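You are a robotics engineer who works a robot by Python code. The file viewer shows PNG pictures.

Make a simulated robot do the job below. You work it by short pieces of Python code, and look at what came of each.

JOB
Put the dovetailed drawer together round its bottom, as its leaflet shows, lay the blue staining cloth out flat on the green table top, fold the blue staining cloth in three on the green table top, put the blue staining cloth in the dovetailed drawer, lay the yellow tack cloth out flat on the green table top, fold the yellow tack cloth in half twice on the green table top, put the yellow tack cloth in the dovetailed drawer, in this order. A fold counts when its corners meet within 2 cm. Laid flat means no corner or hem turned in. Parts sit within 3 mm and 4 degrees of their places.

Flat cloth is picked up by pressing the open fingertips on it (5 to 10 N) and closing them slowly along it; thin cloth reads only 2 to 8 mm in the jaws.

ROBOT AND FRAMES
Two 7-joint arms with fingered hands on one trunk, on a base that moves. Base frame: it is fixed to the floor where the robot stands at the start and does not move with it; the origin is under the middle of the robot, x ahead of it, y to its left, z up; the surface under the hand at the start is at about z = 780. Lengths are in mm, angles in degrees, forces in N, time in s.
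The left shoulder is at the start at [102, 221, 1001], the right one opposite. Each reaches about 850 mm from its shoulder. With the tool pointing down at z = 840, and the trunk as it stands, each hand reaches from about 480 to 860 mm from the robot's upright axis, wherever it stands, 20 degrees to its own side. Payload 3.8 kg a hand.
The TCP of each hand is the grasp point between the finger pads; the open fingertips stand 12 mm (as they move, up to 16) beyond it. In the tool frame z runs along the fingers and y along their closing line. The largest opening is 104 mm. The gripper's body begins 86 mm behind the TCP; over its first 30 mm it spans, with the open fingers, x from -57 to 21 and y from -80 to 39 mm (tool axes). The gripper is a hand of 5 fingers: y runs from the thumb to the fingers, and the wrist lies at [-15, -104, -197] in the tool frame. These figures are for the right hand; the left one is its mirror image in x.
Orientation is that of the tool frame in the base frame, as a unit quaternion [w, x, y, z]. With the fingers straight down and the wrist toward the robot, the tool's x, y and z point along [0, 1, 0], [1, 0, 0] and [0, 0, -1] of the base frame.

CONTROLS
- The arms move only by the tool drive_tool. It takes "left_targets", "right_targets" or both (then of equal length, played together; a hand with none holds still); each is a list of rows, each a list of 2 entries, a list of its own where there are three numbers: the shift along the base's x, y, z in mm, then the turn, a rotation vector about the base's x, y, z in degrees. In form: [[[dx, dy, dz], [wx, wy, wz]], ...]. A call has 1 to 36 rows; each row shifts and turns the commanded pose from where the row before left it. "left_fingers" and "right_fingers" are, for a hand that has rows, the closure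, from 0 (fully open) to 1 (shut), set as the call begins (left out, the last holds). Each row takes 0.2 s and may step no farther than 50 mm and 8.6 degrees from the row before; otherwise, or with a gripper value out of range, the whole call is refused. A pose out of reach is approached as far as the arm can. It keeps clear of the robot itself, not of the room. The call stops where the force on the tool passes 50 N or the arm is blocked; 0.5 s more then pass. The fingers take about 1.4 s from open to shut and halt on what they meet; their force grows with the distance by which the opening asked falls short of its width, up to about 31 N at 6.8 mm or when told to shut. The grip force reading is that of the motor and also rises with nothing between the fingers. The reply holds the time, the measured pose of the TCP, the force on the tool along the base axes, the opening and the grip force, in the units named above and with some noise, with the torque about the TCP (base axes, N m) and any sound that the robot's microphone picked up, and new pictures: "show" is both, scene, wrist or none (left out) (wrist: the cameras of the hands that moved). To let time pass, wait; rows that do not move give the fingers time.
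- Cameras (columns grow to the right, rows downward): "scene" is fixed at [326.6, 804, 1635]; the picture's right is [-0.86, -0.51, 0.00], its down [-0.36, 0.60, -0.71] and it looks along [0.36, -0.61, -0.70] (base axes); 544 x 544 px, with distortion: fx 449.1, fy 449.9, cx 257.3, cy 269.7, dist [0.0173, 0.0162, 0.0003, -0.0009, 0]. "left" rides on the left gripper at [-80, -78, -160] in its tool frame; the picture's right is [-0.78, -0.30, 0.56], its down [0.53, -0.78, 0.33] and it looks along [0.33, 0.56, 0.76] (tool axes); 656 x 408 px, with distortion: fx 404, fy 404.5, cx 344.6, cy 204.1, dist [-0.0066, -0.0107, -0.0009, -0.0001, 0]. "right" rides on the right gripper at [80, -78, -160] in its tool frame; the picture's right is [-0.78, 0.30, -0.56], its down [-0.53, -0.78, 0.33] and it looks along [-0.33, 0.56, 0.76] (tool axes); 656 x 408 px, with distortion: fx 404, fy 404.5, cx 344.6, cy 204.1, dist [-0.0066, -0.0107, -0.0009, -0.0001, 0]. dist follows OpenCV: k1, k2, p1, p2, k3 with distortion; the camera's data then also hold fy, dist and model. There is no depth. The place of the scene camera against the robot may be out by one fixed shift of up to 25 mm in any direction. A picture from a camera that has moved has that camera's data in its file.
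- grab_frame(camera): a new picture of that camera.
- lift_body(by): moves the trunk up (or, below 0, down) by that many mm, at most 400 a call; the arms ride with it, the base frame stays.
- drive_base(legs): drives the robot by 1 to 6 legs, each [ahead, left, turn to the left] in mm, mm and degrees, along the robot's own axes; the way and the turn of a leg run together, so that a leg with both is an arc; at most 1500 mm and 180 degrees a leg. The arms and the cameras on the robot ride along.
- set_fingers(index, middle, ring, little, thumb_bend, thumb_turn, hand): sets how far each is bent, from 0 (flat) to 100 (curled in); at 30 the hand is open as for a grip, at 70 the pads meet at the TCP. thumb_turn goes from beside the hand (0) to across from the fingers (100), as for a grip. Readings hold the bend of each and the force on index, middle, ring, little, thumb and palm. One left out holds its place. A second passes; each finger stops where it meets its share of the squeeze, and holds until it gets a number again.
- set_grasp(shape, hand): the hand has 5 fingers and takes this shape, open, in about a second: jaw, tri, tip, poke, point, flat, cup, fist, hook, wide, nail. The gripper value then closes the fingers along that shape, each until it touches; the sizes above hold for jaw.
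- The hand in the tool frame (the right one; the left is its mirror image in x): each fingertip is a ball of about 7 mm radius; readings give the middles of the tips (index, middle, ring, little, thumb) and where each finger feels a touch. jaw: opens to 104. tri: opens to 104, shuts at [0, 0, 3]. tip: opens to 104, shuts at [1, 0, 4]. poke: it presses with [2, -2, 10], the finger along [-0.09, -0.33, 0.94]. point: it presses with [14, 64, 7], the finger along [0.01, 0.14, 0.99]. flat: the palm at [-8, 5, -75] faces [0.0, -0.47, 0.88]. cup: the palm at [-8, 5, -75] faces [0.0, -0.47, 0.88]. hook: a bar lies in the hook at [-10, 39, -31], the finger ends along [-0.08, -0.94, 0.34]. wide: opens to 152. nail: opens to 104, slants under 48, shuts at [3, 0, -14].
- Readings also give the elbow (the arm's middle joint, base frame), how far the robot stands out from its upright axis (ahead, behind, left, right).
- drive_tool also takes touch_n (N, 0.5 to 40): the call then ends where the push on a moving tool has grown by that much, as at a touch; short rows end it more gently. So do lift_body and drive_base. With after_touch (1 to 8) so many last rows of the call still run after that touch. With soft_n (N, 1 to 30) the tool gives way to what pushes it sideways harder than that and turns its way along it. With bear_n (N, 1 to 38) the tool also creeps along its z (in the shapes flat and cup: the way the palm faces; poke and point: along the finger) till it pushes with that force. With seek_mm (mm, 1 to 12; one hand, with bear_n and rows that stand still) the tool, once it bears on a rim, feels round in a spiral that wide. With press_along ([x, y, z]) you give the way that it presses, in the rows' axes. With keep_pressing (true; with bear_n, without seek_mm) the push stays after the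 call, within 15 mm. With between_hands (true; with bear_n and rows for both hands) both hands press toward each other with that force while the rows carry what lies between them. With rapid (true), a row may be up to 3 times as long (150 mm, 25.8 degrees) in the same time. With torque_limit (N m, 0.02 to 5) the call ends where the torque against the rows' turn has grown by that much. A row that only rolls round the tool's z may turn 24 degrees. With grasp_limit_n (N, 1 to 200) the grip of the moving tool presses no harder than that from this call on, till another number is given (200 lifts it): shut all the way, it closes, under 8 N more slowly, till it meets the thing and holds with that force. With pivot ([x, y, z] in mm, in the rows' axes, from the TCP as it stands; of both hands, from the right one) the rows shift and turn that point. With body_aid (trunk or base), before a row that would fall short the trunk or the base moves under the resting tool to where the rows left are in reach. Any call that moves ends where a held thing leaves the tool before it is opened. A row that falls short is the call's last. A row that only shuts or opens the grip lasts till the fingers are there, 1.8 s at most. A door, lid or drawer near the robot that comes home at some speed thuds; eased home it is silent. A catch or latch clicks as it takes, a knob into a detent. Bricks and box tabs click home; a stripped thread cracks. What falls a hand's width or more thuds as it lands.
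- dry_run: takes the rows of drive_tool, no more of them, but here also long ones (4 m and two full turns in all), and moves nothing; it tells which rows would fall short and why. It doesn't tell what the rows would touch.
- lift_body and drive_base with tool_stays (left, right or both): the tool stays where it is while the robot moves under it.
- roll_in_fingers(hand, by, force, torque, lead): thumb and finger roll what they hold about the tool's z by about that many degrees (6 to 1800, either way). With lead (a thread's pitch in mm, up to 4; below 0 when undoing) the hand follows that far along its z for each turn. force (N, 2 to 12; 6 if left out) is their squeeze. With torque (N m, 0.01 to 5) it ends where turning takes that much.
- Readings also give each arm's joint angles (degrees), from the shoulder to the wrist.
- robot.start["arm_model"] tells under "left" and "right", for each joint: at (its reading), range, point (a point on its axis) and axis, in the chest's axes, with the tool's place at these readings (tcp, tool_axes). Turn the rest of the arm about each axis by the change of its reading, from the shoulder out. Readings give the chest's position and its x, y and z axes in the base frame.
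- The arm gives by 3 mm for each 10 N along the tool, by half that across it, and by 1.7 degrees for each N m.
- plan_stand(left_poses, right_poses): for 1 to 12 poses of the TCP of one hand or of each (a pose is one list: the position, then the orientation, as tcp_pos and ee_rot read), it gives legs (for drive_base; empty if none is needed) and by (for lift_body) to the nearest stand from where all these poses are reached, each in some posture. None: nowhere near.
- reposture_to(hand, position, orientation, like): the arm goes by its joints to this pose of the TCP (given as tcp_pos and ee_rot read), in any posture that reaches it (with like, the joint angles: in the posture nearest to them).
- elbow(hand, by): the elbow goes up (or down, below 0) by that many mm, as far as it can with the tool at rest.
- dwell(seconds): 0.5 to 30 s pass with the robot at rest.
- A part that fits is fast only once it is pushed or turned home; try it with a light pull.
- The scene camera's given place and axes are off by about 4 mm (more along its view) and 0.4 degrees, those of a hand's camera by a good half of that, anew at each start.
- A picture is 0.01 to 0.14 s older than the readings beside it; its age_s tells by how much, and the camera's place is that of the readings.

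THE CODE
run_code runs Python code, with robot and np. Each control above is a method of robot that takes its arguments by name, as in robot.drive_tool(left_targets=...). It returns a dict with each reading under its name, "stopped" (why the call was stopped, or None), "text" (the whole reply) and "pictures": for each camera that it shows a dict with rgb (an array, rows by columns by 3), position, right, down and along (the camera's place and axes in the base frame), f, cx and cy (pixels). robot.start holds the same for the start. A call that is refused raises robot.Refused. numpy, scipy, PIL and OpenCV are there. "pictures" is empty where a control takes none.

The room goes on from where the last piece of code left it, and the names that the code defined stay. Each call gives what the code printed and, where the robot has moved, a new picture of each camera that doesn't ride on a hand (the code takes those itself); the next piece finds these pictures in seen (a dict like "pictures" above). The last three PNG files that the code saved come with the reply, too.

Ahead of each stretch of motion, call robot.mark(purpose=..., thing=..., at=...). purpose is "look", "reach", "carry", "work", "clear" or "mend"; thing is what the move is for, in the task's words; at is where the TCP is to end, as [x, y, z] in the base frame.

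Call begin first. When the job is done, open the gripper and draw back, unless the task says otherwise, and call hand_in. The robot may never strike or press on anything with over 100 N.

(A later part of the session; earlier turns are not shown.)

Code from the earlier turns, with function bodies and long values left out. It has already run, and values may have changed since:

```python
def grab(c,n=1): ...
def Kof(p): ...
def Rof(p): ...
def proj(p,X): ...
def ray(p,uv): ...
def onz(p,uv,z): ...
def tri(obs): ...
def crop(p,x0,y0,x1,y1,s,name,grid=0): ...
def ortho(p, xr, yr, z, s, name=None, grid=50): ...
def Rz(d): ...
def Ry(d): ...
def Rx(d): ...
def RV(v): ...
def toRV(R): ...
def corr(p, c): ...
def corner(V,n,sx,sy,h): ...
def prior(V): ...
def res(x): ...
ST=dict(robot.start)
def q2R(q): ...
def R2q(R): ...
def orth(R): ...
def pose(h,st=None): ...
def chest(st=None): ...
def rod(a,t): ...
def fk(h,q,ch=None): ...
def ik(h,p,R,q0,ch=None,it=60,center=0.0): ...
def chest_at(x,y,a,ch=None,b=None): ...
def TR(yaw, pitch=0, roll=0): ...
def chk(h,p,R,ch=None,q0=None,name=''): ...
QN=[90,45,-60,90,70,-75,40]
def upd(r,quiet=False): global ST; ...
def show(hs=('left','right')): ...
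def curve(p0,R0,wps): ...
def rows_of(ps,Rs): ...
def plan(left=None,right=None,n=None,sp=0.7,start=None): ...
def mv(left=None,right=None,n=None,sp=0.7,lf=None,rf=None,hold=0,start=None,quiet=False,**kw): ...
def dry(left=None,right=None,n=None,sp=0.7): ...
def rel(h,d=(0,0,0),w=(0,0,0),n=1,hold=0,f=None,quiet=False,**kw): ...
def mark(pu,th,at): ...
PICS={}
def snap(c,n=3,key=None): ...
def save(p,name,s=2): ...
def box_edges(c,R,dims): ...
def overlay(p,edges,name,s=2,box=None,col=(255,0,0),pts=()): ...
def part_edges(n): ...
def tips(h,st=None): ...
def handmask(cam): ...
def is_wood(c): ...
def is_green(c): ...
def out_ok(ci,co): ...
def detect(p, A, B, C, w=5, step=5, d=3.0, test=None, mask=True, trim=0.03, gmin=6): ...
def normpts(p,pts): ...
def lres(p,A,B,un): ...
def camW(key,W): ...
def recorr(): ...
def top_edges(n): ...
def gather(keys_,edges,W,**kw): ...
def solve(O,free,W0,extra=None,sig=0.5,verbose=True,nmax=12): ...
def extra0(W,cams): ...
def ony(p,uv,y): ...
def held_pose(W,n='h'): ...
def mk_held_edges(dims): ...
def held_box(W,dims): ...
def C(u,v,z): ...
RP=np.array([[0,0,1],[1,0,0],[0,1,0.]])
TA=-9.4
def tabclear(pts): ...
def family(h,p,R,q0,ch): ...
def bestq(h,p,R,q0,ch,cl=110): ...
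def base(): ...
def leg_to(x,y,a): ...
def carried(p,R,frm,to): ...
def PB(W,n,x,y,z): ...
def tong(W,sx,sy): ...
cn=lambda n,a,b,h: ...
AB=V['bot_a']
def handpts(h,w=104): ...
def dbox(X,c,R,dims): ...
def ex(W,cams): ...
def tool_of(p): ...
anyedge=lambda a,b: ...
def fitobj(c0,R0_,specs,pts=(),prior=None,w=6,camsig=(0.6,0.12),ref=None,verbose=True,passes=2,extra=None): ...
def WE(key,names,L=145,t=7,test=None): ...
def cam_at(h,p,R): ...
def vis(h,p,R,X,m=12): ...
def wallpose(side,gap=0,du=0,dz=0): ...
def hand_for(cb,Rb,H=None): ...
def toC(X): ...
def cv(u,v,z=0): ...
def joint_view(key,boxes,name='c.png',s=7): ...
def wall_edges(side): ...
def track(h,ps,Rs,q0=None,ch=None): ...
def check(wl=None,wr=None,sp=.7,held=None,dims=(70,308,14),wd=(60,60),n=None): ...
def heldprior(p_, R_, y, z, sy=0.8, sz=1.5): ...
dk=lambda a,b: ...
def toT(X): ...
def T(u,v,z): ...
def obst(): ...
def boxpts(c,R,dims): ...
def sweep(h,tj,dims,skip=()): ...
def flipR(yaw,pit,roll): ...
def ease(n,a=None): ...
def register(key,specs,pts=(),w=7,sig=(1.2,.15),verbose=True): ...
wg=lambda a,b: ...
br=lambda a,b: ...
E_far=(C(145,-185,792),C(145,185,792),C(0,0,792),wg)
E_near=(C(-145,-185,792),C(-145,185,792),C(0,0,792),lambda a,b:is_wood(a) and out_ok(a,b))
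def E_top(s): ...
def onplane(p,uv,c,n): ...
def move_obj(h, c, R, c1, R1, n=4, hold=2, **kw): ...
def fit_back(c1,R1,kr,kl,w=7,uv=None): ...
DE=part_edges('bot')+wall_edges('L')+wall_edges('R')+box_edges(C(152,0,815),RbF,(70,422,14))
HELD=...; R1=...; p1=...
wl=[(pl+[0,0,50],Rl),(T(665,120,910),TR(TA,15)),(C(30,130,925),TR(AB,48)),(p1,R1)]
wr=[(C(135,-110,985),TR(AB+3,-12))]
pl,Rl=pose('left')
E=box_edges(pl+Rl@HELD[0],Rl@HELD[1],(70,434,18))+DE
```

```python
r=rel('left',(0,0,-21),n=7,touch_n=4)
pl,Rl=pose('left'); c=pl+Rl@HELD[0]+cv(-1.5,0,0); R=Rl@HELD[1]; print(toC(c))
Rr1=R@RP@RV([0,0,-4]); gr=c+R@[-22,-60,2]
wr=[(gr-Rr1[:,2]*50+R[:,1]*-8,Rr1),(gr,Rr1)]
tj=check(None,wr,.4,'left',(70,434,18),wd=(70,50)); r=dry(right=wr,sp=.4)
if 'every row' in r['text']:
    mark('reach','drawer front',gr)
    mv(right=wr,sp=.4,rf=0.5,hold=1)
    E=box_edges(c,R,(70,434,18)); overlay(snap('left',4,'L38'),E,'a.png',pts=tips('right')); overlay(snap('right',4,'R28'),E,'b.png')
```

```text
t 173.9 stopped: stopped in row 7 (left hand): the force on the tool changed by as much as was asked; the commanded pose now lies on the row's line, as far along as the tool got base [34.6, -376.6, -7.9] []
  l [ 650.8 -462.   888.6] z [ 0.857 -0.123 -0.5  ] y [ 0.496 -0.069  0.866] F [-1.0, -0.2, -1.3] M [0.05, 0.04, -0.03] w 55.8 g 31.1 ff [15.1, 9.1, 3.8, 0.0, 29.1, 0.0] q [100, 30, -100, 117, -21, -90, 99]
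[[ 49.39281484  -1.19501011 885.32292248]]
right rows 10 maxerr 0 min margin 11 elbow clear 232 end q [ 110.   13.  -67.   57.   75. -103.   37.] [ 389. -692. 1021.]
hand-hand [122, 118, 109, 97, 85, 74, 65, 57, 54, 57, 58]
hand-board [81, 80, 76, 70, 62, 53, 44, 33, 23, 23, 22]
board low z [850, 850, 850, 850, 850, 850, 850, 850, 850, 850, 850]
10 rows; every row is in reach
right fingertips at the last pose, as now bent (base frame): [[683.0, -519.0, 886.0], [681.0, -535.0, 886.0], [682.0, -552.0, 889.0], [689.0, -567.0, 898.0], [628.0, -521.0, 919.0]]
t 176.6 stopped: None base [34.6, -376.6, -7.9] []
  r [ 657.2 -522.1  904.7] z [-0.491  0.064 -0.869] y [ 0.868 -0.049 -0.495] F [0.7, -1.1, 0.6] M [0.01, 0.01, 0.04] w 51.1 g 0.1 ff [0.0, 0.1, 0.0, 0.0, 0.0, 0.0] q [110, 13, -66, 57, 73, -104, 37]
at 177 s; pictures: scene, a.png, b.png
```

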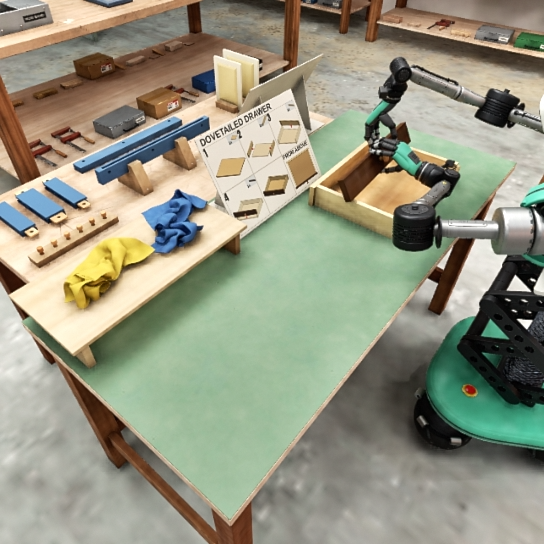

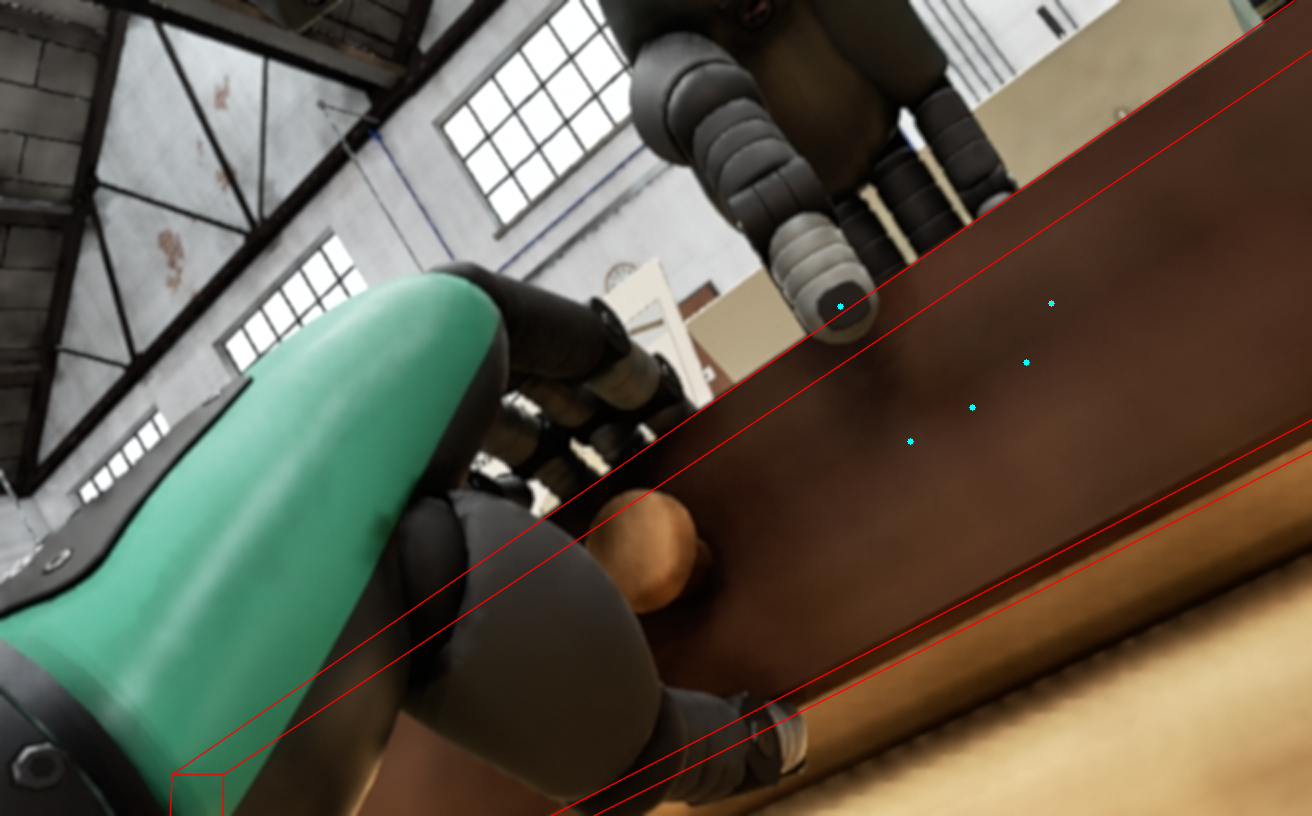

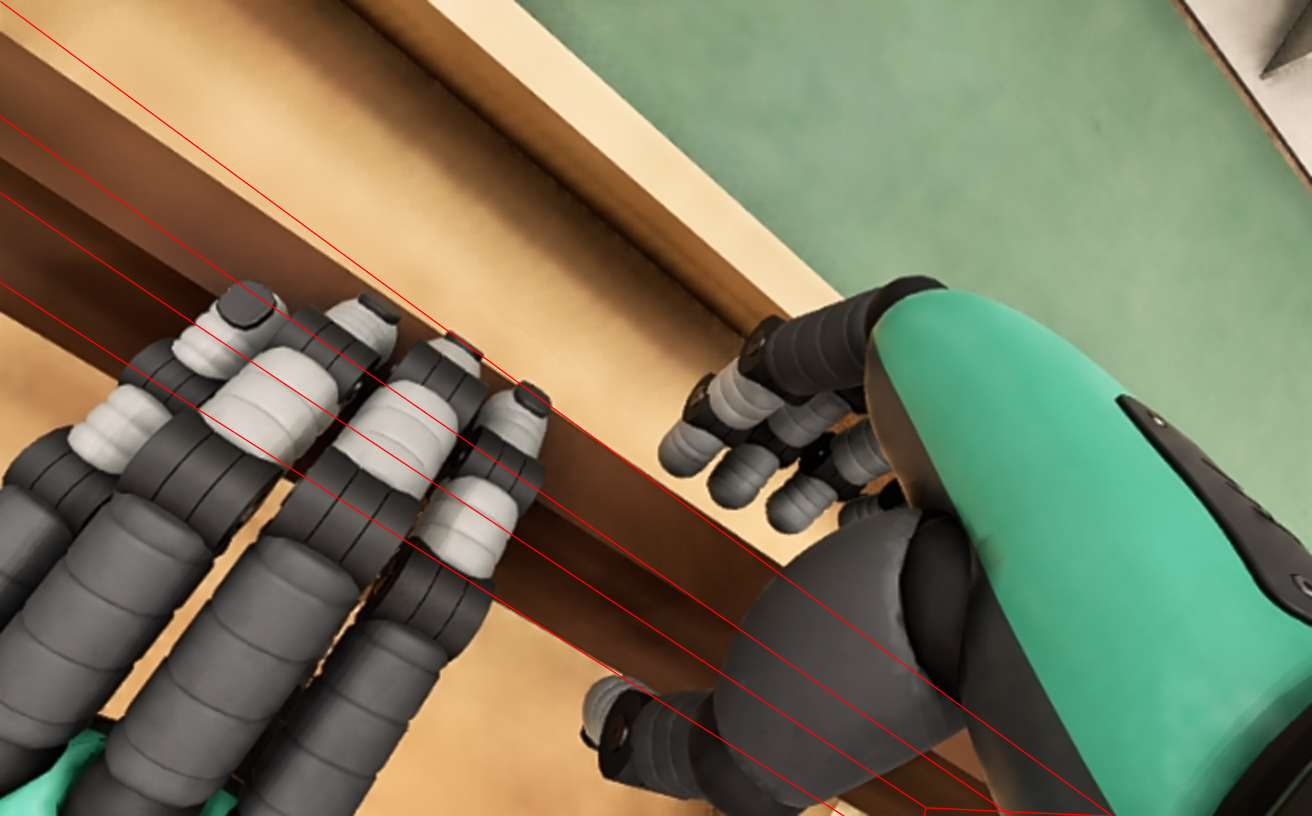

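```python
r=rel('right',n=1,hold=1,f=1.0); print(ST.get('right_touch'))
X=np.array([C(-145,192,850),C(-163,217,855),C(-163,217,925),C(-145,217,925),C(-60,192,850),C(-154,192,790),C(-163,120,925),C(0,192,850)])
for u in (-200,-160,-120):
  for v in (270,320):
    for z in (880,930):
      for yaw in (-50,-70,-90):
        for pit in (0,20):
            p_=C(u,v,z); R_=TR(AB+yaw,pit); ok,uv=vis('left',p_,R_,X)
            if ok.sum()>=7:
                q,e,a,mg,pts=ik('left',p_,R_,QN,chest(),center=.3); print(u,v,z,yaw,pit,ok.astype(int),uv[[0,2,5]].round(0).tolist(),round(e),round(mg))
```

```text
t 179.6 stopped: None base [34.6, -376.6, -7.9] []
  r [ 656.9 -522.   904.5] z [-0.493  0.063 -0.868] y [ 0.867 -0.039 -0.496] F [-0.7, 0.6, 0.6] M [0.17, -0.01, 0.22] w 12.0 g 31.0 ff [13.7, 9.9, 3.8, 2.2, 30.0, 0.0] q [110, 13, -65, 57, 73, -104, 36]
[[4.8, 9.8, 3.0], [-12.5, 8.3, 3.8], [-26.5, 7.3, -0.1], [-43.7, 4.8, -12.1], [0.2, -11.4, 3.0]]
-200 320 880 -50 0 [1 1 1 1 1 1 0 1] [[362.0, 87.0], [300.0, 45.0], [412.0, 129.0]] 0 10
-200 320 930 -50 0 [1 1 1 1 1 1 0 1] [[396.0, 123.0], [354.0, 98.0], [436.0, 156.0]] 0 13
-200 320 930 -50 20 [1 1 1 1 1 1 1 0] [[435.0, 177.0], [386.0, 134.0], [479.0, 219.0]] 0 12
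-160 270 930 -50 20 [1 1 1 1 1 1 1 0] [[458.0, 231.0], [404.0, 195.0], [507.0, 275.0]] 0 10
-160 320 880 -50 0 [1 1 1 1 1 1 0 1] [[414.0, 82.0], [365.0, 31.0], [461.0, 127.0]] 0 16
-160 320 930 -50 0 [1 1 1 1 1 1 0 1] [[444.0, 121.0], [413.0, 93.0], [481.0, 157.0]] 0 20
-160 320 930 -50 20 [1 1 1 1 1 1 1 0] [[480.0, 173.0], [437.0, 124.0], [524.0, 219.0]] 0 17
-120 270 930 -50 20 [1 1 1 1 1 1 1 1] [[515.0, 233.0], [472.0, 192.0], [563.0, 282.0]] 0 16
-120 270 930 -70 20 [1 1 1 1 1 1 1 1] [[475.0, 227.0], [442.0, 175.0], [524.0, 268.0]] 0 20
-120 270 930 -90 0 [1 1 1 1 1 1 1 0] [[407.0, 187.0], [391.0, 152.0], [448.0, 208.0]] 0 21
-120 270 930 -90 20 [1 1 1 1 1 1 1 0] [[438.0, 232.0], [409.0, 172.0], [486.0, 268.0]] 0 23
-120 320 880 -50 0 [1 1 1 1 1 1 0 1] [[478.0, 75.0], [450.0, 13.0], [519.0, 126.0]] 0 24
-120 320 880 -50 20 [1 1 1 1 1 1 0 1] [[503.0, 116.0], [455.0, 31.0], [555.0, 177.0]] 0 22
-120 320 930 -50 0 [1 1 1 1 1 1 0 1] [[501.0, 119.0], [488.0, 86.0], [534.0, 157.0]] 0 27
-120 320 930 -50 20 [1 1 1 1 1 1 0 1] [[535.0, 169.0], [503.0, 111.0], [579.0, 220.0]] 0 23
-120 320 930 -70 20 [1 1 1 1 1 1 1 0] [[474.0, 173.0], [445.0, 113.0], [518.0, 215.0]] 0 17
-120 320 930 -90 20 [1 1 1 1 1 1 1 0] [[421.0, 191.0], [393.0, 129.0], [465.0, 226.0]] 0 20
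at 180 s; pictures: scene
```

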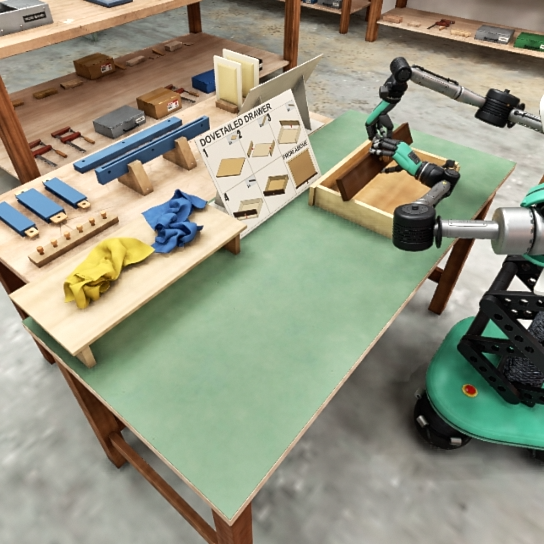

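```python
pr,Rr_=pose('right'); pl,Rl=pose('left')
pV=C(-125,300,930); RVw=TR(AB-78,10)
mark('clear','drawer front',pV)
r=upd(robot.drive_tool(left_targets=[[[0,0,0],[0,0,0]]]*5,right_targets=[[[0,0,0],(Rr_[:,2]*-1.0).tolist()]]*3+[[[0,0,0],[0,0,0]]]*2,left_fingers=0.15))
r=rel('left',n=1,f=0.15)
wl=[(pl-Rl[:,2]*55,Rl),(C(-50,130,955),TR(AB-25,40)),(pV,RVw)]
tj=check(wl,None,.7,wd=(85,10)); r=dry(wl)
print([dbox(p_+handpts('left',85)@R_.T,c,R,(70,434,18)).min().round(0) for p_,R_ in zip(*tj['left'])])
if 'every row' in r['text'] and ST['left_finger_force']<2:
    mv(wl,lf=0.15,hold=1); show(['right'])
    E=box_edges(c,R,(70,434,18))+DE; overlay(snap('left',6,'L39'),E,'a.png'); overlay(snap('right',4,'R29'),E,'b.png'); overlay(snap('scene',6,'S12'),E,'c.png',8,(295,105,475,255))
```

```text
t 181.1 stopped: None base [34.6, -376.6, -7.9] []
  l [ 650.8 -462.1  887.6] z [ 0.857 -0.119 -0.501] y [ 0.496 -0.068  0.866] F [-0.4, -0.3, 0.3] M [-0.02, 0.01, 0.02] w 87.5 g 0.0 ff [0.0, 0.1, 0.1, 0.1, 0.1, 0.1] q [100, 30, -100, 117, -21, -91, 99]
  r [ 657.  -522.5  904.8] z [-0.49   0.057 -0.87 ] y [ 0.871  0.009 -0.491] F [-0.9, 0.8, -0.3] M [0.12, -0.03, 0.12] w 11.2 g 30.8 ff [14.3, 9.3, 3.9, 1.0, 27.6, 0.0] q [109, 14, -65, 57, 74, -103, 34]
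t 181.6 stopped: None base [34.6, -376.6, -7.9] []
  l [ 650.8 -462.2  887.6] z [ 0.857 -0.119 -0.501] y [ 0.496 -0.068  0.866] F [-0.3, -0.5, 0.2] M [-0.02, 0.0, 0.0] w 86.9 g 0.0 ff [0.0, 0.1, 0.0, 0.1, 0.0, 0.1] q [100, 30, -100, 117, -21, -91, 99]
left rows 22 maxerr 11 min margin 0 elbow clear 115 end q [116.  91. -80. 108. 135. -81. -57.] [ 232.  113. 1011.]
hand-hand [47, 51, 56, 62, 66, 83, 107, 126, 140, 156, 171, 186, 201, 216, 231, 246, 261, 272, 282, 292, 299, 304, 307]
22 rows; left hand would fall short: row 7, 8, 9, 10, 11, 12, 13, 14, 15 (row 7: joint 4 at its end (1 is at the shoulder); short by 15.0 mm and 2.0 degrees; another posture of the arm reaches the last pose; with body_aid the robot looks for a place from which the rows are in reach)
left fingertips at the last pose, as now bent (base frame): [[519.0, -189.0, 936.0], [536.0, -188.0, 936.0], [552.0, -187.0, 940.0], [567.0, -182.0, 955.0], [517.0, -87.0, 918.0]]
[np.float64(14.0), np.float64(14.0), np.float64(24.0), np.float64(44.0), np.float64(56.0), np.float64(66.0), np.float64(75.0), np.float64(82.0), np.float64(88.0), np.float64(91.0), np.float64(94.0), np.float64(98.0), np.float64(102.0), np.float64(106.0), np.float64(110.0), np.float64(115.0), np.float64(119.0), np.float64(124.0), np.float64(129.0), np.float64(135.0), np.float64(139.0), np.float64(141.0), np.float64(142.0)]
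at 182 s; pictures: scene
```

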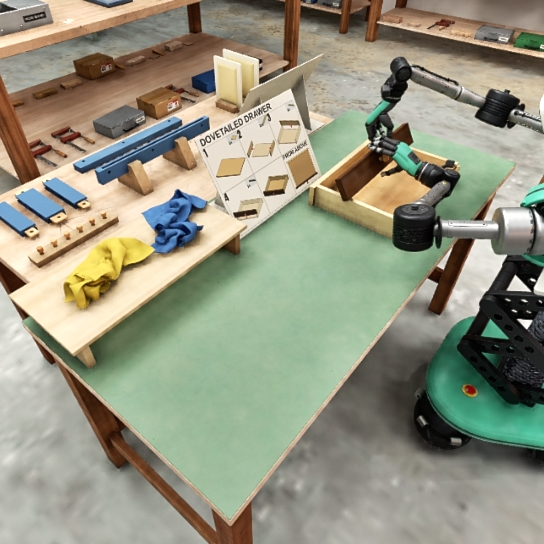

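```python
import inspect
print(pose('left'),pose('right'))
print(c,R)
```

```text
(array([ 650.8, -462.2,  887.6]), array([[ 0.13720905,  0.49586002,  0.85749433],
       [ 0.99054189, -0.06811097, -0.11911194],
       [-0.00065808,  0.86572729, -0.50051556]])) (array([ 657.7, -524.1,  903.5]), array([[ 0.02107732,  0.86818798, -0.49578764],
       [ 0.99813462,  0.01014708,  0.06020234],
       [ 0.05729775, -0.49613171, -0.8663546 ]]))
[ 653.01855404 -460.81109337  885.32292248] [[-0.49439865  0.13322264  0.85896548]
 [ 0.06330592  0.99107958 -0.11727582]
 [-0.86692695 -0.00360341 -0.4984222 ]]
at 182 s; pictures: none, as the robot has not moved
```

```python
for cam in ['scene','left','right']:
    p=snap(cam,3,'x'+cam); 
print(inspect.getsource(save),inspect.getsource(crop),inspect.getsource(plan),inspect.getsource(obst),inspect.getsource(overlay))
crop(PICS['xscene'],0,0,544,544,2,'a.png')
crop(PICS['xleft'],0,0,656,408,1.5,'b.png')
crop(PICS['xright'],0,0,656,408,1.5,'c.png')
```

```text
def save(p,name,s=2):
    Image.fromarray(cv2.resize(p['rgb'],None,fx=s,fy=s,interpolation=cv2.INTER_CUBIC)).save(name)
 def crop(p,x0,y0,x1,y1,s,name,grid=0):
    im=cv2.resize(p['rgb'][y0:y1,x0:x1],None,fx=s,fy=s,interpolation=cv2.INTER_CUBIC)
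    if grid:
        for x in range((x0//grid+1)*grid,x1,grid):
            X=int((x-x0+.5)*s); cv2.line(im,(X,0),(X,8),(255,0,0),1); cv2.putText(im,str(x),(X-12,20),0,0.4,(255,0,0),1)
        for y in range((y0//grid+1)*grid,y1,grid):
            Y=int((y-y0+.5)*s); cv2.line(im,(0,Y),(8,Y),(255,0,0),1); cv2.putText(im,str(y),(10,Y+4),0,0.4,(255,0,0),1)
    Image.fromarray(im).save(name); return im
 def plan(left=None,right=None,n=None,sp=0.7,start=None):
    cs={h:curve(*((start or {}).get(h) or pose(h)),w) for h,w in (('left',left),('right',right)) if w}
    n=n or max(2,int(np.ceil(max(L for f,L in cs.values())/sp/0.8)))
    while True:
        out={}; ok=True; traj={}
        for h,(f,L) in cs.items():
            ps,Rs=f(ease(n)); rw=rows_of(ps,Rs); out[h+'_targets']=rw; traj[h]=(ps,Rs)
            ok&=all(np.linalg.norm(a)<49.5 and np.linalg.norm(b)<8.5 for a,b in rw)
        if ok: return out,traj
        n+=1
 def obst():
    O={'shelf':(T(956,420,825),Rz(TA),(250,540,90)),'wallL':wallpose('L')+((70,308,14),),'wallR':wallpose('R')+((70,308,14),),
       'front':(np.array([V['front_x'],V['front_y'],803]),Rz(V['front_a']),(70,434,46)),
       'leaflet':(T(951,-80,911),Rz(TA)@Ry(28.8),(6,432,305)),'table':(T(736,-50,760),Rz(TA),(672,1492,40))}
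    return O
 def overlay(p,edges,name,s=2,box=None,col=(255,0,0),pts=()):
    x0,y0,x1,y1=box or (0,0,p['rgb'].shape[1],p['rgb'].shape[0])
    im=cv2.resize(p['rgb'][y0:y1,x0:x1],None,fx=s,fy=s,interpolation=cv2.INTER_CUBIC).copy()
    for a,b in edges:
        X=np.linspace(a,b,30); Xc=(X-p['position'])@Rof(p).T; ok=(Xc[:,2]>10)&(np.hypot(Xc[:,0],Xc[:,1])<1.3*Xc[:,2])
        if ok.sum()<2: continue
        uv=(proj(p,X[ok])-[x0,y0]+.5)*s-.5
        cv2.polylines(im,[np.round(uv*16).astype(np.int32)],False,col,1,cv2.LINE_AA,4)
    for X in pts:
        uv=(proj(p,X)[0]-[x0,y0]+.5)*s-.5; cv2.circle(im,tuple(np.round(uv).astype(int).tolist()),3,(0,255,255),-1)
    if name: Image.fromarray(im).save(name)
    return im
at 182 s; pictures: a.png, b.png, c.png
```

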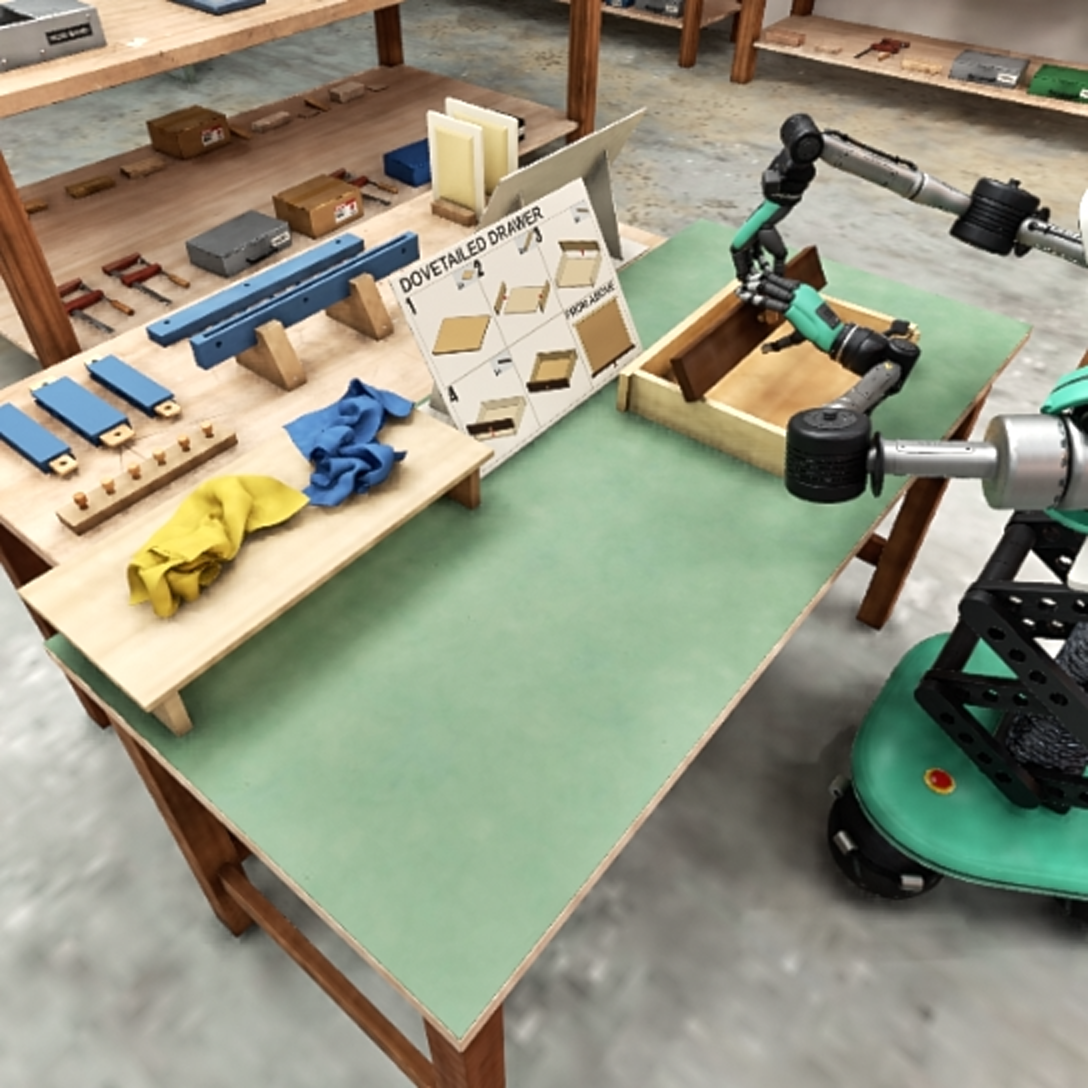

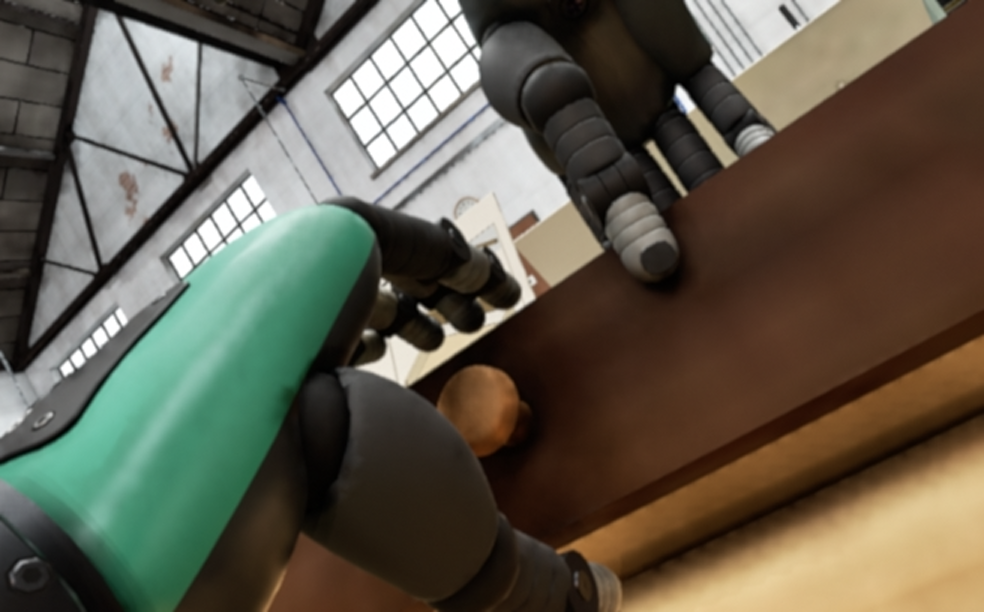

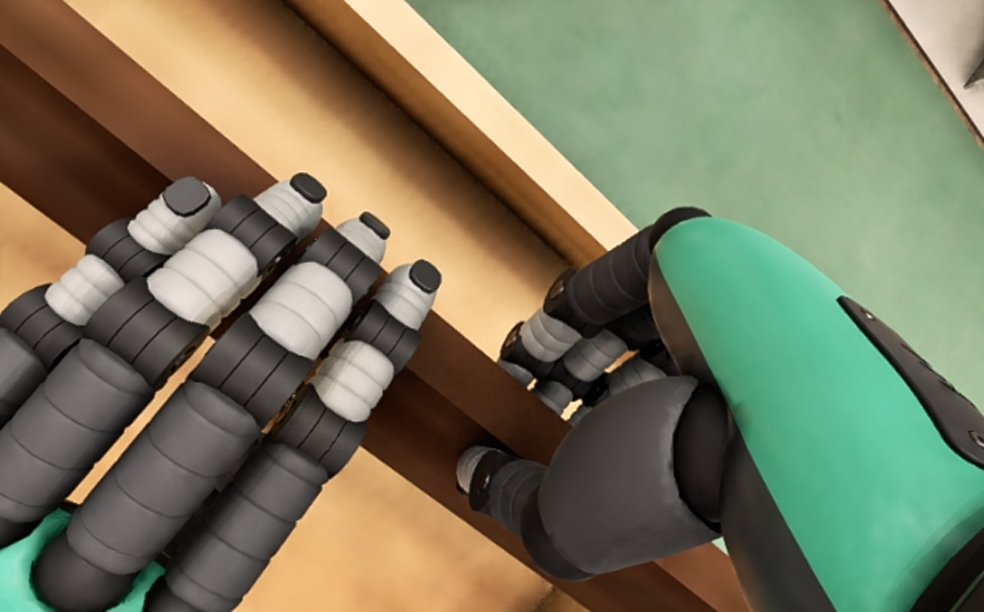

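```python
pl,Rl=pose('left')
print(tips('left'),tips('right'))
print(pV,toC(pV))
for mid,ang in [((-10,130,975),(-35,20)),((-20,120,965),(-35,30)),((-10,100,965),(-25,35)),((-25,150,960),(-45,25))]:
    wl=[(pl-Rl[:,2]*50,Rl),(C(*mid),TR(AB+ang[0],ang[1])),(pV,RVw)]
    print(mid,ang)
    tj=check(wl=wl,wd=(87,20))
    db=[dbox(a+handpts('left',87)@Ra.T,c,R,(70,434,18)).min() for a,Ra in zip(*tj['left'])]
    print('board',np.round(db).astype(int).tolist())
    dry(left=wl)
```

```text
[[ 679.07102261 -471.64063225  929.69006704]
 [ 681.21335746 -455.17891453  929.64262179]
 [ 680.94175118 -437.47186111  933.15495563]
 [ 668.02041419 -421.34204192  939.74570545]
 [ 627.28584354 -459.07543113  839.97824535]] [[ 668.22647783 -519.83441756  893.38624348]
 [ 666.98802815 -535.62212654  893.11331943]
 [ 667.11687416 -551.44506574  896.44168144]
 [ 670.93096285 -567.00739552  907.83670753]
 [ 643.91966773 -523.02478908  909.03681895]]
[ 521.40424084 -138.61711369  930.        ] [[-125.  300.  930.]]
(-10, 130, 975) (-35, 20)
left rows 22 maxerr 0 min margin 9 elbow clear 115 end q [117.  91. -81. 108. 135. -81. -57.] [ 232.  113. 1011.]
hand-hand [48, 54, 57, 63, 66, 72, 81, 87, 86, 87, 92, 100, 111, 124, 140, 160, 184, 210, 236, 261, 283, 298, 306]
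board [15, 15, 26, 43, 49, 54, 60, 65, 69, 72, 74, 75, 74, 73, 73, 74, 78, 86, 98, 113, 126, 136, 141]
22 rows; every row is in reach
left fingertips at the last pose, as now bent (base frame): [[519.0, -189.0, 936.0], [536.0, -188.0, 936.0], [553.0, -187.0, 940.0], [567.0, -182.0, 955.0], [517.0, -87.0, 918.0]]
(-20, 120, 965) (-35, 30)
left rows 22 maxerr 0 min margin 6 elbow clear 115 end q [124.  91. -88. 108. 135. -81. -57.] [ 232.  113. 1010.]
hand-hand [48, 54, 57, 63, 66, 72, 82, 94, 96, 99, 106, 116, 128, 142, 159, 179, 201, 224, 245, 267, 286, 299, 306]
board [15, 15, 25, 43, 49, 55, 61, 66, 70, 73, 75, 76, 75, 76, 78, 81, 87, 96, 106, 118, 129, 137, 141]
22 rows; every row is in reach
left fingertips at the last pose, as now bent (base frame): [[518.0, -189.0, 936.0], [535.0, -188.0, 936.0], [552.0, -187.0, 940.0], [567.0, -182.0, 955.0], [517.0, -87.0, 918.0]]
(-10, 100, 965) (-25, 35)
left rows 22 maxerr 0 min margin 7 elbow clear 115 end q [122.  91. -86. 108. 135. -81. -57.] [ 232.  113. 1010.]
hand-hand [48, 54, 57, 63, 67, 77, 89, 92, 94, 101, 112, 124, 138, 154, 172, 191, 211, 233, 251, 271, 288, 300, 306]
board [15, 15, 25, 43, 50, 57, 64, 70, 74, 76, 75, 75, 76, 77, 80, 84, 90, 98, 108, 120, 130, 138, 141]
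22 rows; every row is in reach
left fingertips at the last pose, as now bent (base frame): [[519.0, -189.0, 935.0], [536.0, -188.0, 935.0], [553.0, -187.0, 939.0], [567.0, -182.0, 955.0], [517.0, -87.0, 918.0]]
(-25, 150, 960) (-45, 25)
left rows 22 maxerr 0 min margin 6 elbow clear 115 end q [127.  91. -90. 108. 135. -81. -57.] [ 233.  113. 1010.]
hand-hand [48, 54, 57, 63, 65, 70, 78, 88, 100, 103, 107, 115, 126, 138, 151, 169, 191, 216, 239, 263, 284, 298, 306]
board [15, 15, 25, 43, 48, 52, 57, 60, 64, 66, 68, 70, 70, 70, 70, 72, 77, 86, 98, 113, 126, 136, 141]
22 rows; every row is in reach
left fingertips at the last pose, as now bent (base frame): [[519.0, -189.0, 935.0], [536.0, -188.0, 935.0], [553.0, -187.0, 940.0], [567.0, -182.0, 955.0], [517.0, -86.0, 918.0]]
at 182 s; pictures: scene
```

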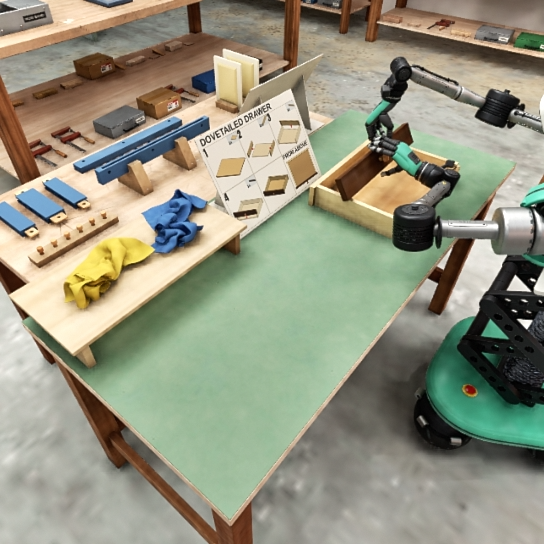

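```python
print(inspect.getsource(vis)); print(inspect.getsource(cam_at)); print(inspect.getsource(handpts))
for pv,ang in [((-125,300,930),(-78,10)),((-100,300,930),(-65,10)),((-90,290,930),(-60,5)),((-80,290,930),(-60,0)),((-80,300,940),(-70,0)),((-70,290,940),(-55,0))]:
    Rv=TR(AB+ang[0],ang[1]); 
    wl=[(pl-Rl[:,2]*50,Rl),(C(-10,130,975),TR(AB-33,22)),(C(*pv),Rv)]
    out,tj=plan(wl,None); Tq=track('left',*tj['left'])
    print(pv,ang,Tq[-1][0].round(0),'min margin',round(min(t[2] for t in Tq)))
    print([np.round(vis('left',C(*pv),Rv,X),0).tolist() for X in (C(-154,200,850),C(-154,200,920),C(-154,200,780),C(-154,0,850),C(-154,-200,850),C(150,200,850))])
```

```text
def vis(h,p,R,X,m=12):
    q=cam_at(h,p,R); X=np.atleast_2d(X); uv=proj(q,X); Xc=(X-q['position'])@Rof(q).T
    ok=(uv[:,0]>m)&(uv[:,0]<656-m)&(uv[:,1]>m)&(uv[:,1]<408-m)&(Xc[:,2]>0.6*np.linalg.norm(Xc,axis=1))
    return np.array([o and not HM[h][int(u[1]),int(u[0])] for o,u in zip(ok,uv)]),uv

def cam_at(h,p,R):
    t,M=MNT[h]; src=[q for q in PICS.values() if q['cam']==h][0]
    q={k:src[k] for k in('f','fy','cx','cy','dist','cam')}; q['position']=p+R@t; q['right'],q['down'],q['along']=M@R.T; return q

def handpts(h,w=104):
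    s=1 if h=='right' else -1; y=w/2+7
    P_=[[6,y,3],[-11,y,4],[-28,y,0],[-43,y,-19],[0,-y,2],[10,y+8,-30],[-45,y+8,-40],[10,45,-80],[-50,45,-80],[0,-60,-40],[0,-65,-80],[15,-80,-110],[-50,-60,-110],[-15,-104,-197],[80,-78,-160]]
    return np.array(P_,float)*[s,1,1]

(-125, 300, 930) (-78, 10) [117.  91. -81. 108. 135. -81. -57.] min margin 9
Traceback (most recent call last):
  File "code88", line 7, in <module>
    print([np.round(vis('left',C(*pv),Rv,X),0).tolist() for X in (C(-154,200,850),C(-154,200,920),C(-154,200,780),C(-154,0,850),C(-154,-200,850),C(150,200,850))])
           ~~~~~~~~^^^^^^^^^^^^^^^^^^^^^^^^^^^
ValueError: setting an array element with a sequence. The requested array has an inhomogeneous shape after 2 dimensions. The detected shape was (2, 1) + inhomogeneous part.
at 182 s; pictures: none, as the robot has not moved
```

```python
XX=np.array([C(-154,200,850),C(-154,200,920),C(-154,200,780),C(-154,0,850),C(-154,-200,850),C(150,200,850)])
for pv,ang in [((-125,300,930),(-78,10)),((-100,300,930),(-65,10)),((-90,290,930),(-60,5)),((-80,290,930),(-60,0)),((-80,300,940),(-70,0)),((-70,290,940),(-55,0)),((-70,310,930),(-75,0))]:
    Rv=TR(AB+ang[0],ang[1]); 
    wl=[(pl-Rl[:,2]*50,Rl),(C(-10,130,975),TR(AB-33,22)),(C(*pv),Rv)]
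    out,tj=plan(wl,None); Tq=track('left',*tj['left'])
    print(pv,ang,Tq[-1][0].round(0),'min margin',round(min(t[2] for t in Tq)),'cam',toC(cam_at('left',C(*pv),Rv)['position']).round(0))
    ok,uv=vis('left',C(*pv),Rv,XX); print('   ',ok.astype(int),uv.round(0).tolist())
```

```text
(-125, 300, 930) (-78, 10) [117.  91. -81. 108. 135. -81. -57.] min margin 9 cam [[-226.  386. 1074.]]
    [1 1 1 1 0 0] [[444.0, 178.0], [394.0, 119.0], [481.0, 220.0], [410.0, 27.0], [391.0, -55.0], [185.0, 293.0]]
(-100, 300, 930) (-65, 10) [118.  91. -82. 110. 129. -72. -45.] min margin 9 cam [[-217.  361. 1074.]]
    [1 1 1 0 0 0] [[514.0, 166.0], [471.0, 97.0], [544.0, 215.0], [503.0, -20.0], [496.0, -126.0], [225.0, 233.0]]
(-90, 290, 930) (-60, 5) [120.  88. -82. 112. 121. -73. -35.] min margin 9 cam [[-206.  329. 1083.]]
    [1 1 1 0 0 0] [[537.0, 170.0], [502.0, 103.0], [560.0, 214.0], [536.0, -53.0], [533.0, -186.0], [226.0, 210.0]]
(-80, 290, 930) (-60, 0) [121.  83. -82. 109. 118. -77. -32.] min margin 9 cam [[-189.  318. 1090.]]
    [1 1 1 0 0 0] [[548.0, 157.0], [521.0, 93.0], [564.0, 197.0], [539.0, -83.0], [531.0, -231.0], [219.0, 199.0]]
(-80, 300, 940) (-70, 0) [121.  80. -81. 103. 123. -83. -43.] min margin 9 cam [[-182.  346. 1100.]]
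    [1 1 1 0 0 0] [[518.0, 138.0], [488.0, 76.0], [539.0, 178.0], [474.0, -59.0], [446.0, -177.0], [211.0, 231.0]]
(-70, 290, 940) (-55, 0) [123.  82. -82. 108. 115. -76. -26.] min margin 9 cam [[-181.  308. 1100.]]
    [1 1 1 0 0 0] [[584.0, 172.0], [568.0, 110.0], [594.0, 210.0], [594.0, -84.0], [596.0, -247.0], [242.0, 183.0]]
(-70, 310, 930) (-75, 0) [120.  78. -82.  98. 124. -85. -51.] min margin 9 cam [[-168.  365. 1090.]]
    [1 1 1 0 0 0] [[510.0, 109.0], [477.0, 40.0], [532.0, 154.0], [448.0, -69.0], [412.0, -172.0], [202.0, 237.0]]
at 182 s; pictures: none, as the robot has not moved
```

```python
pV=C(-100,305,930); RVw=TR(AB-80,3)
wl=[(pl-Rl[:,2]*50,Rl),(C(-10,130,975),TR(AB-35,20)),(pV,RVw)]
tj=check(wl=wl,wd=(87,20)); r=dry(left=wl)
ok,uv=vis('left',pV,RVw,XX); print('   ',ok.astype(int),uv.round(0).tolist())
if 'every row is in reach' in r['text']:
    mark('clear','drawer front',pV)
    mv(left=wl,sp=.6,hold=2)
    snap('left',3,'f1l'); snap('right',3,'f1r'); snap('scene',3,'f1s')
    save(PICS['f1l'],'a.png',1.5); save(PICS['f1r'],'b.png',1.5); crop(PICS['f1s'],290,80,480,260,5,'c.png')
```

```text
left rows 23 maxerr 0 min margin 9 elbow clear 115 end q [118.  83. -81. 102. 129. -86. -55.] [ 270.  101. 1018.]
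hand-hand [48, 54, 57, 63, 66, 72, 81, 87, 86, 87, 91, 99, 109, 121, 135, 152, 171, 192, 216, 237, 258, 276, 289, 296]
23 rows; every row is in reach
left fingertips at the last pose, as now bent (base frame): [[542.0, -188.0, 929.0], [559.0, -187.0, 929.0], [576.0, -187.0, 933.0], [591.0, -185.0, 949.0], [545.0, -84.0, 924.0]]
    [1 1 1 0 0 0] [[458.0, 141.0], [414.0, 81.0], [489.0, 182.0], [401.0, -17.0], [368.0, -106.0], [182.0, 278.0]]
t 187.7 stopped: None base [34.6, -376.6, -7.9] []
  l [ 547.  -137.7  930.2] z [ 0.003 -0.05  -0.999] y [ 0.036 -0.998  0.05 ] F [0.2, -0.1, 0.5] M [-0.01, 0.0, 0.03] w 86.8 g 0.1 ff [0.0, 0.0, 0.1, 0.0, 0.0, 0.1] q [112, 82, -74, 102, 128, -86, -55]
at 188 s; pictures: scene, a.png, b.png, c.png
```

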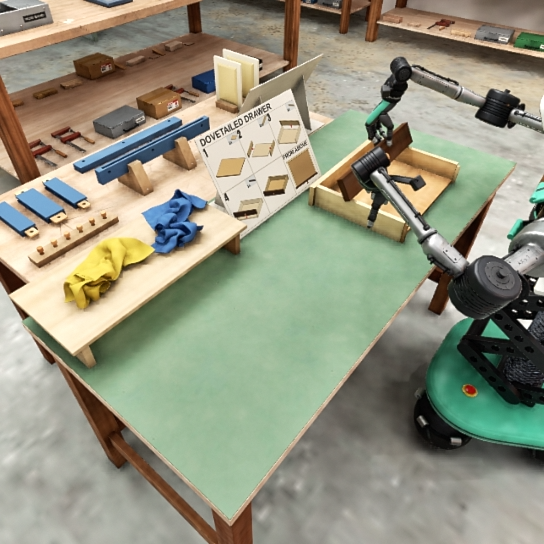

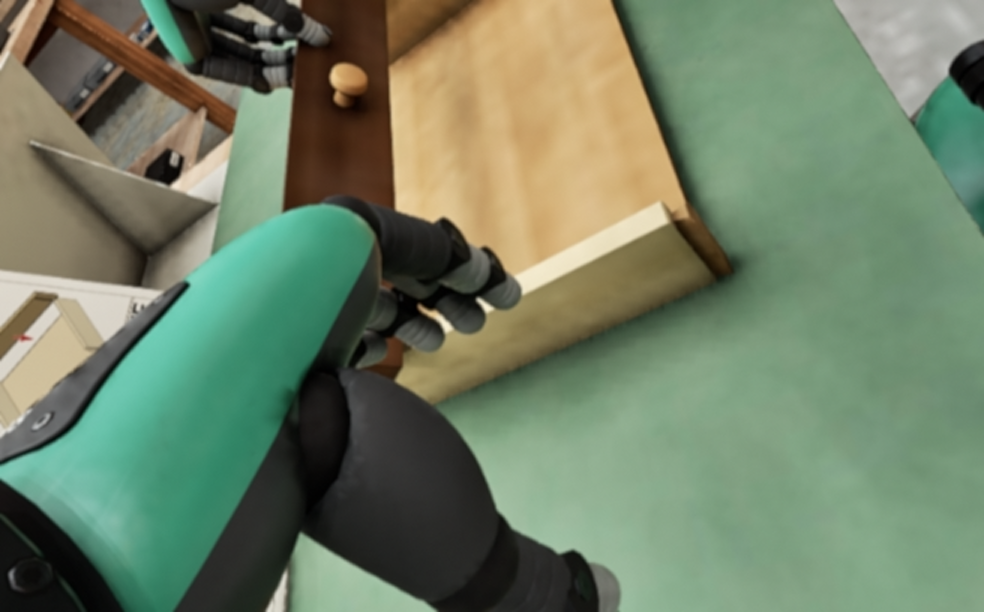

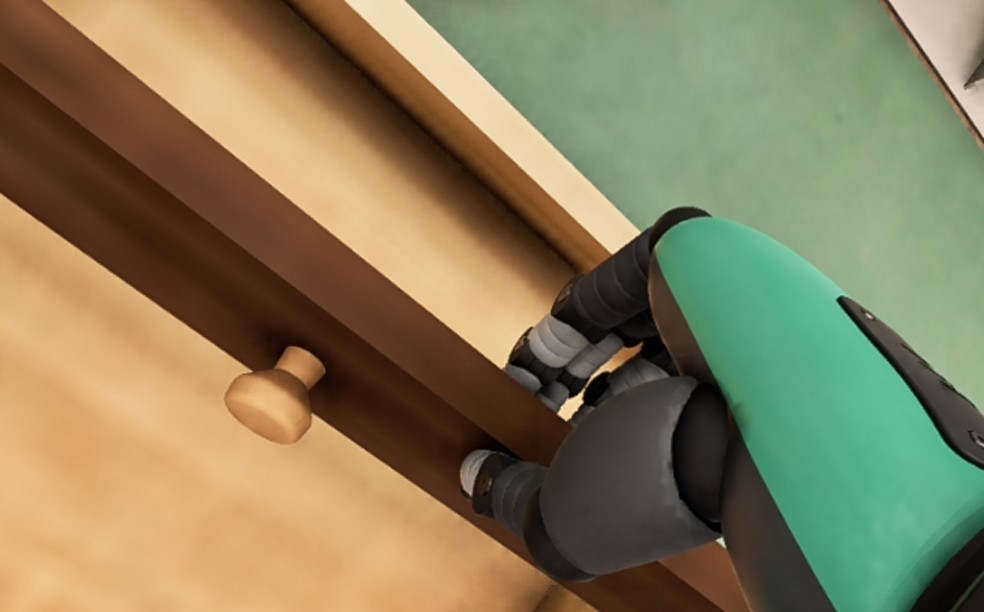

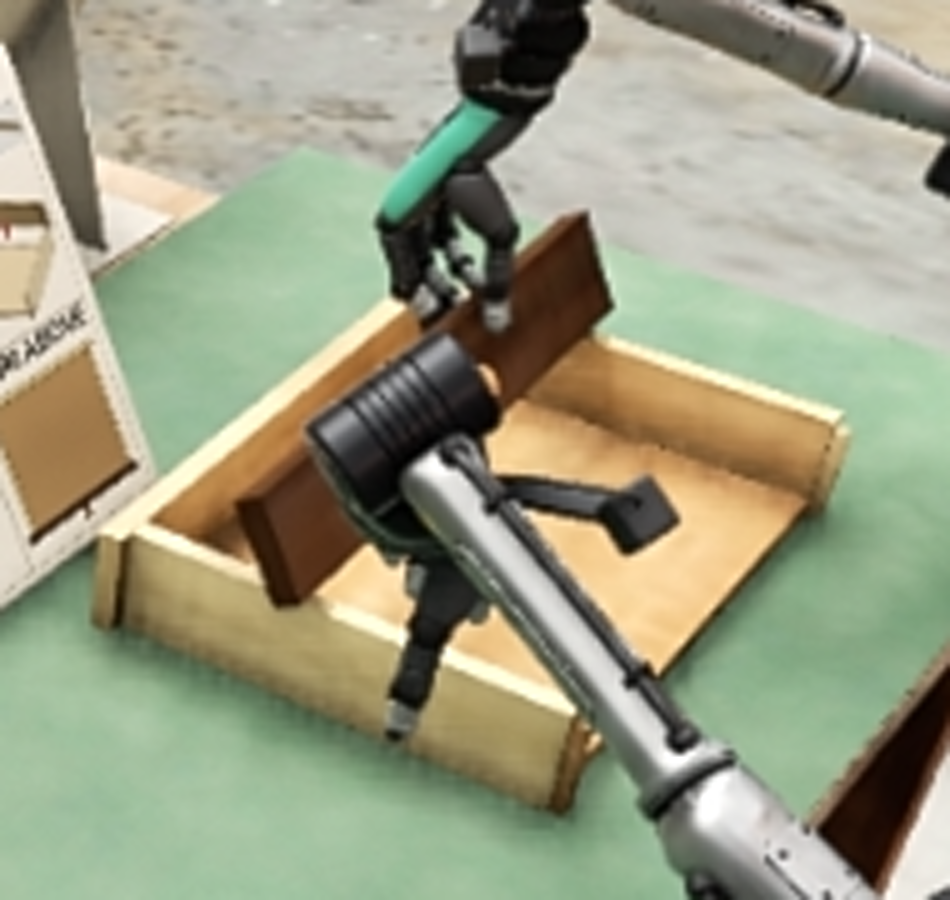

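```python
print(E_near,E_far,E_top(1))
ed=box_edges(c,R,(70,434,18))+DE+wall_edges('L')+wall_edges('R')
overlay(PICS['f1l'],ed,'a.png',2); overlay(PICS['f1r'],ed,'b.png',2); overlay(PICS['f1s'],ed,'c.png',6,(300,110,470,250))
```

```text
(array([ 435.33989216, -616.3387145 ,  792.        ]), array([ 485.88252357, -249.80707547,  792.        ]), array([ 604.25198532, -452.88014243,  792.        ]), <function <lambda> at 0x7f5c9230b240>) (array([ 722.62144708, -655.95320939,  792.        ]), array([ 773.16407848, -289.42157036,  792.        ]), array([ 604.25198532, -452.88014243,  792.        ]), <function <lambda> at 0x7f5c9230b060>) [(array([ 485.88252357, -249.80707547,  850.        ]), array([ 773.16407848, -289.42157036,  850.        ]), array([ 630.47951297, -262.67994055,  850.        ]), <function <lambda> at 0x7f5c9230b600>), (array([ 487.79494746, -235.93831075,  850.        ]), array([ 775.07650237, -275.55280564,  850.        ]), array([ 630.47951297, -262.67994055,  850.        ]), <function <lambda> at 0x7f5c9230b600>)]
at 188 s; pictures: a.png, b.png, c.png
```

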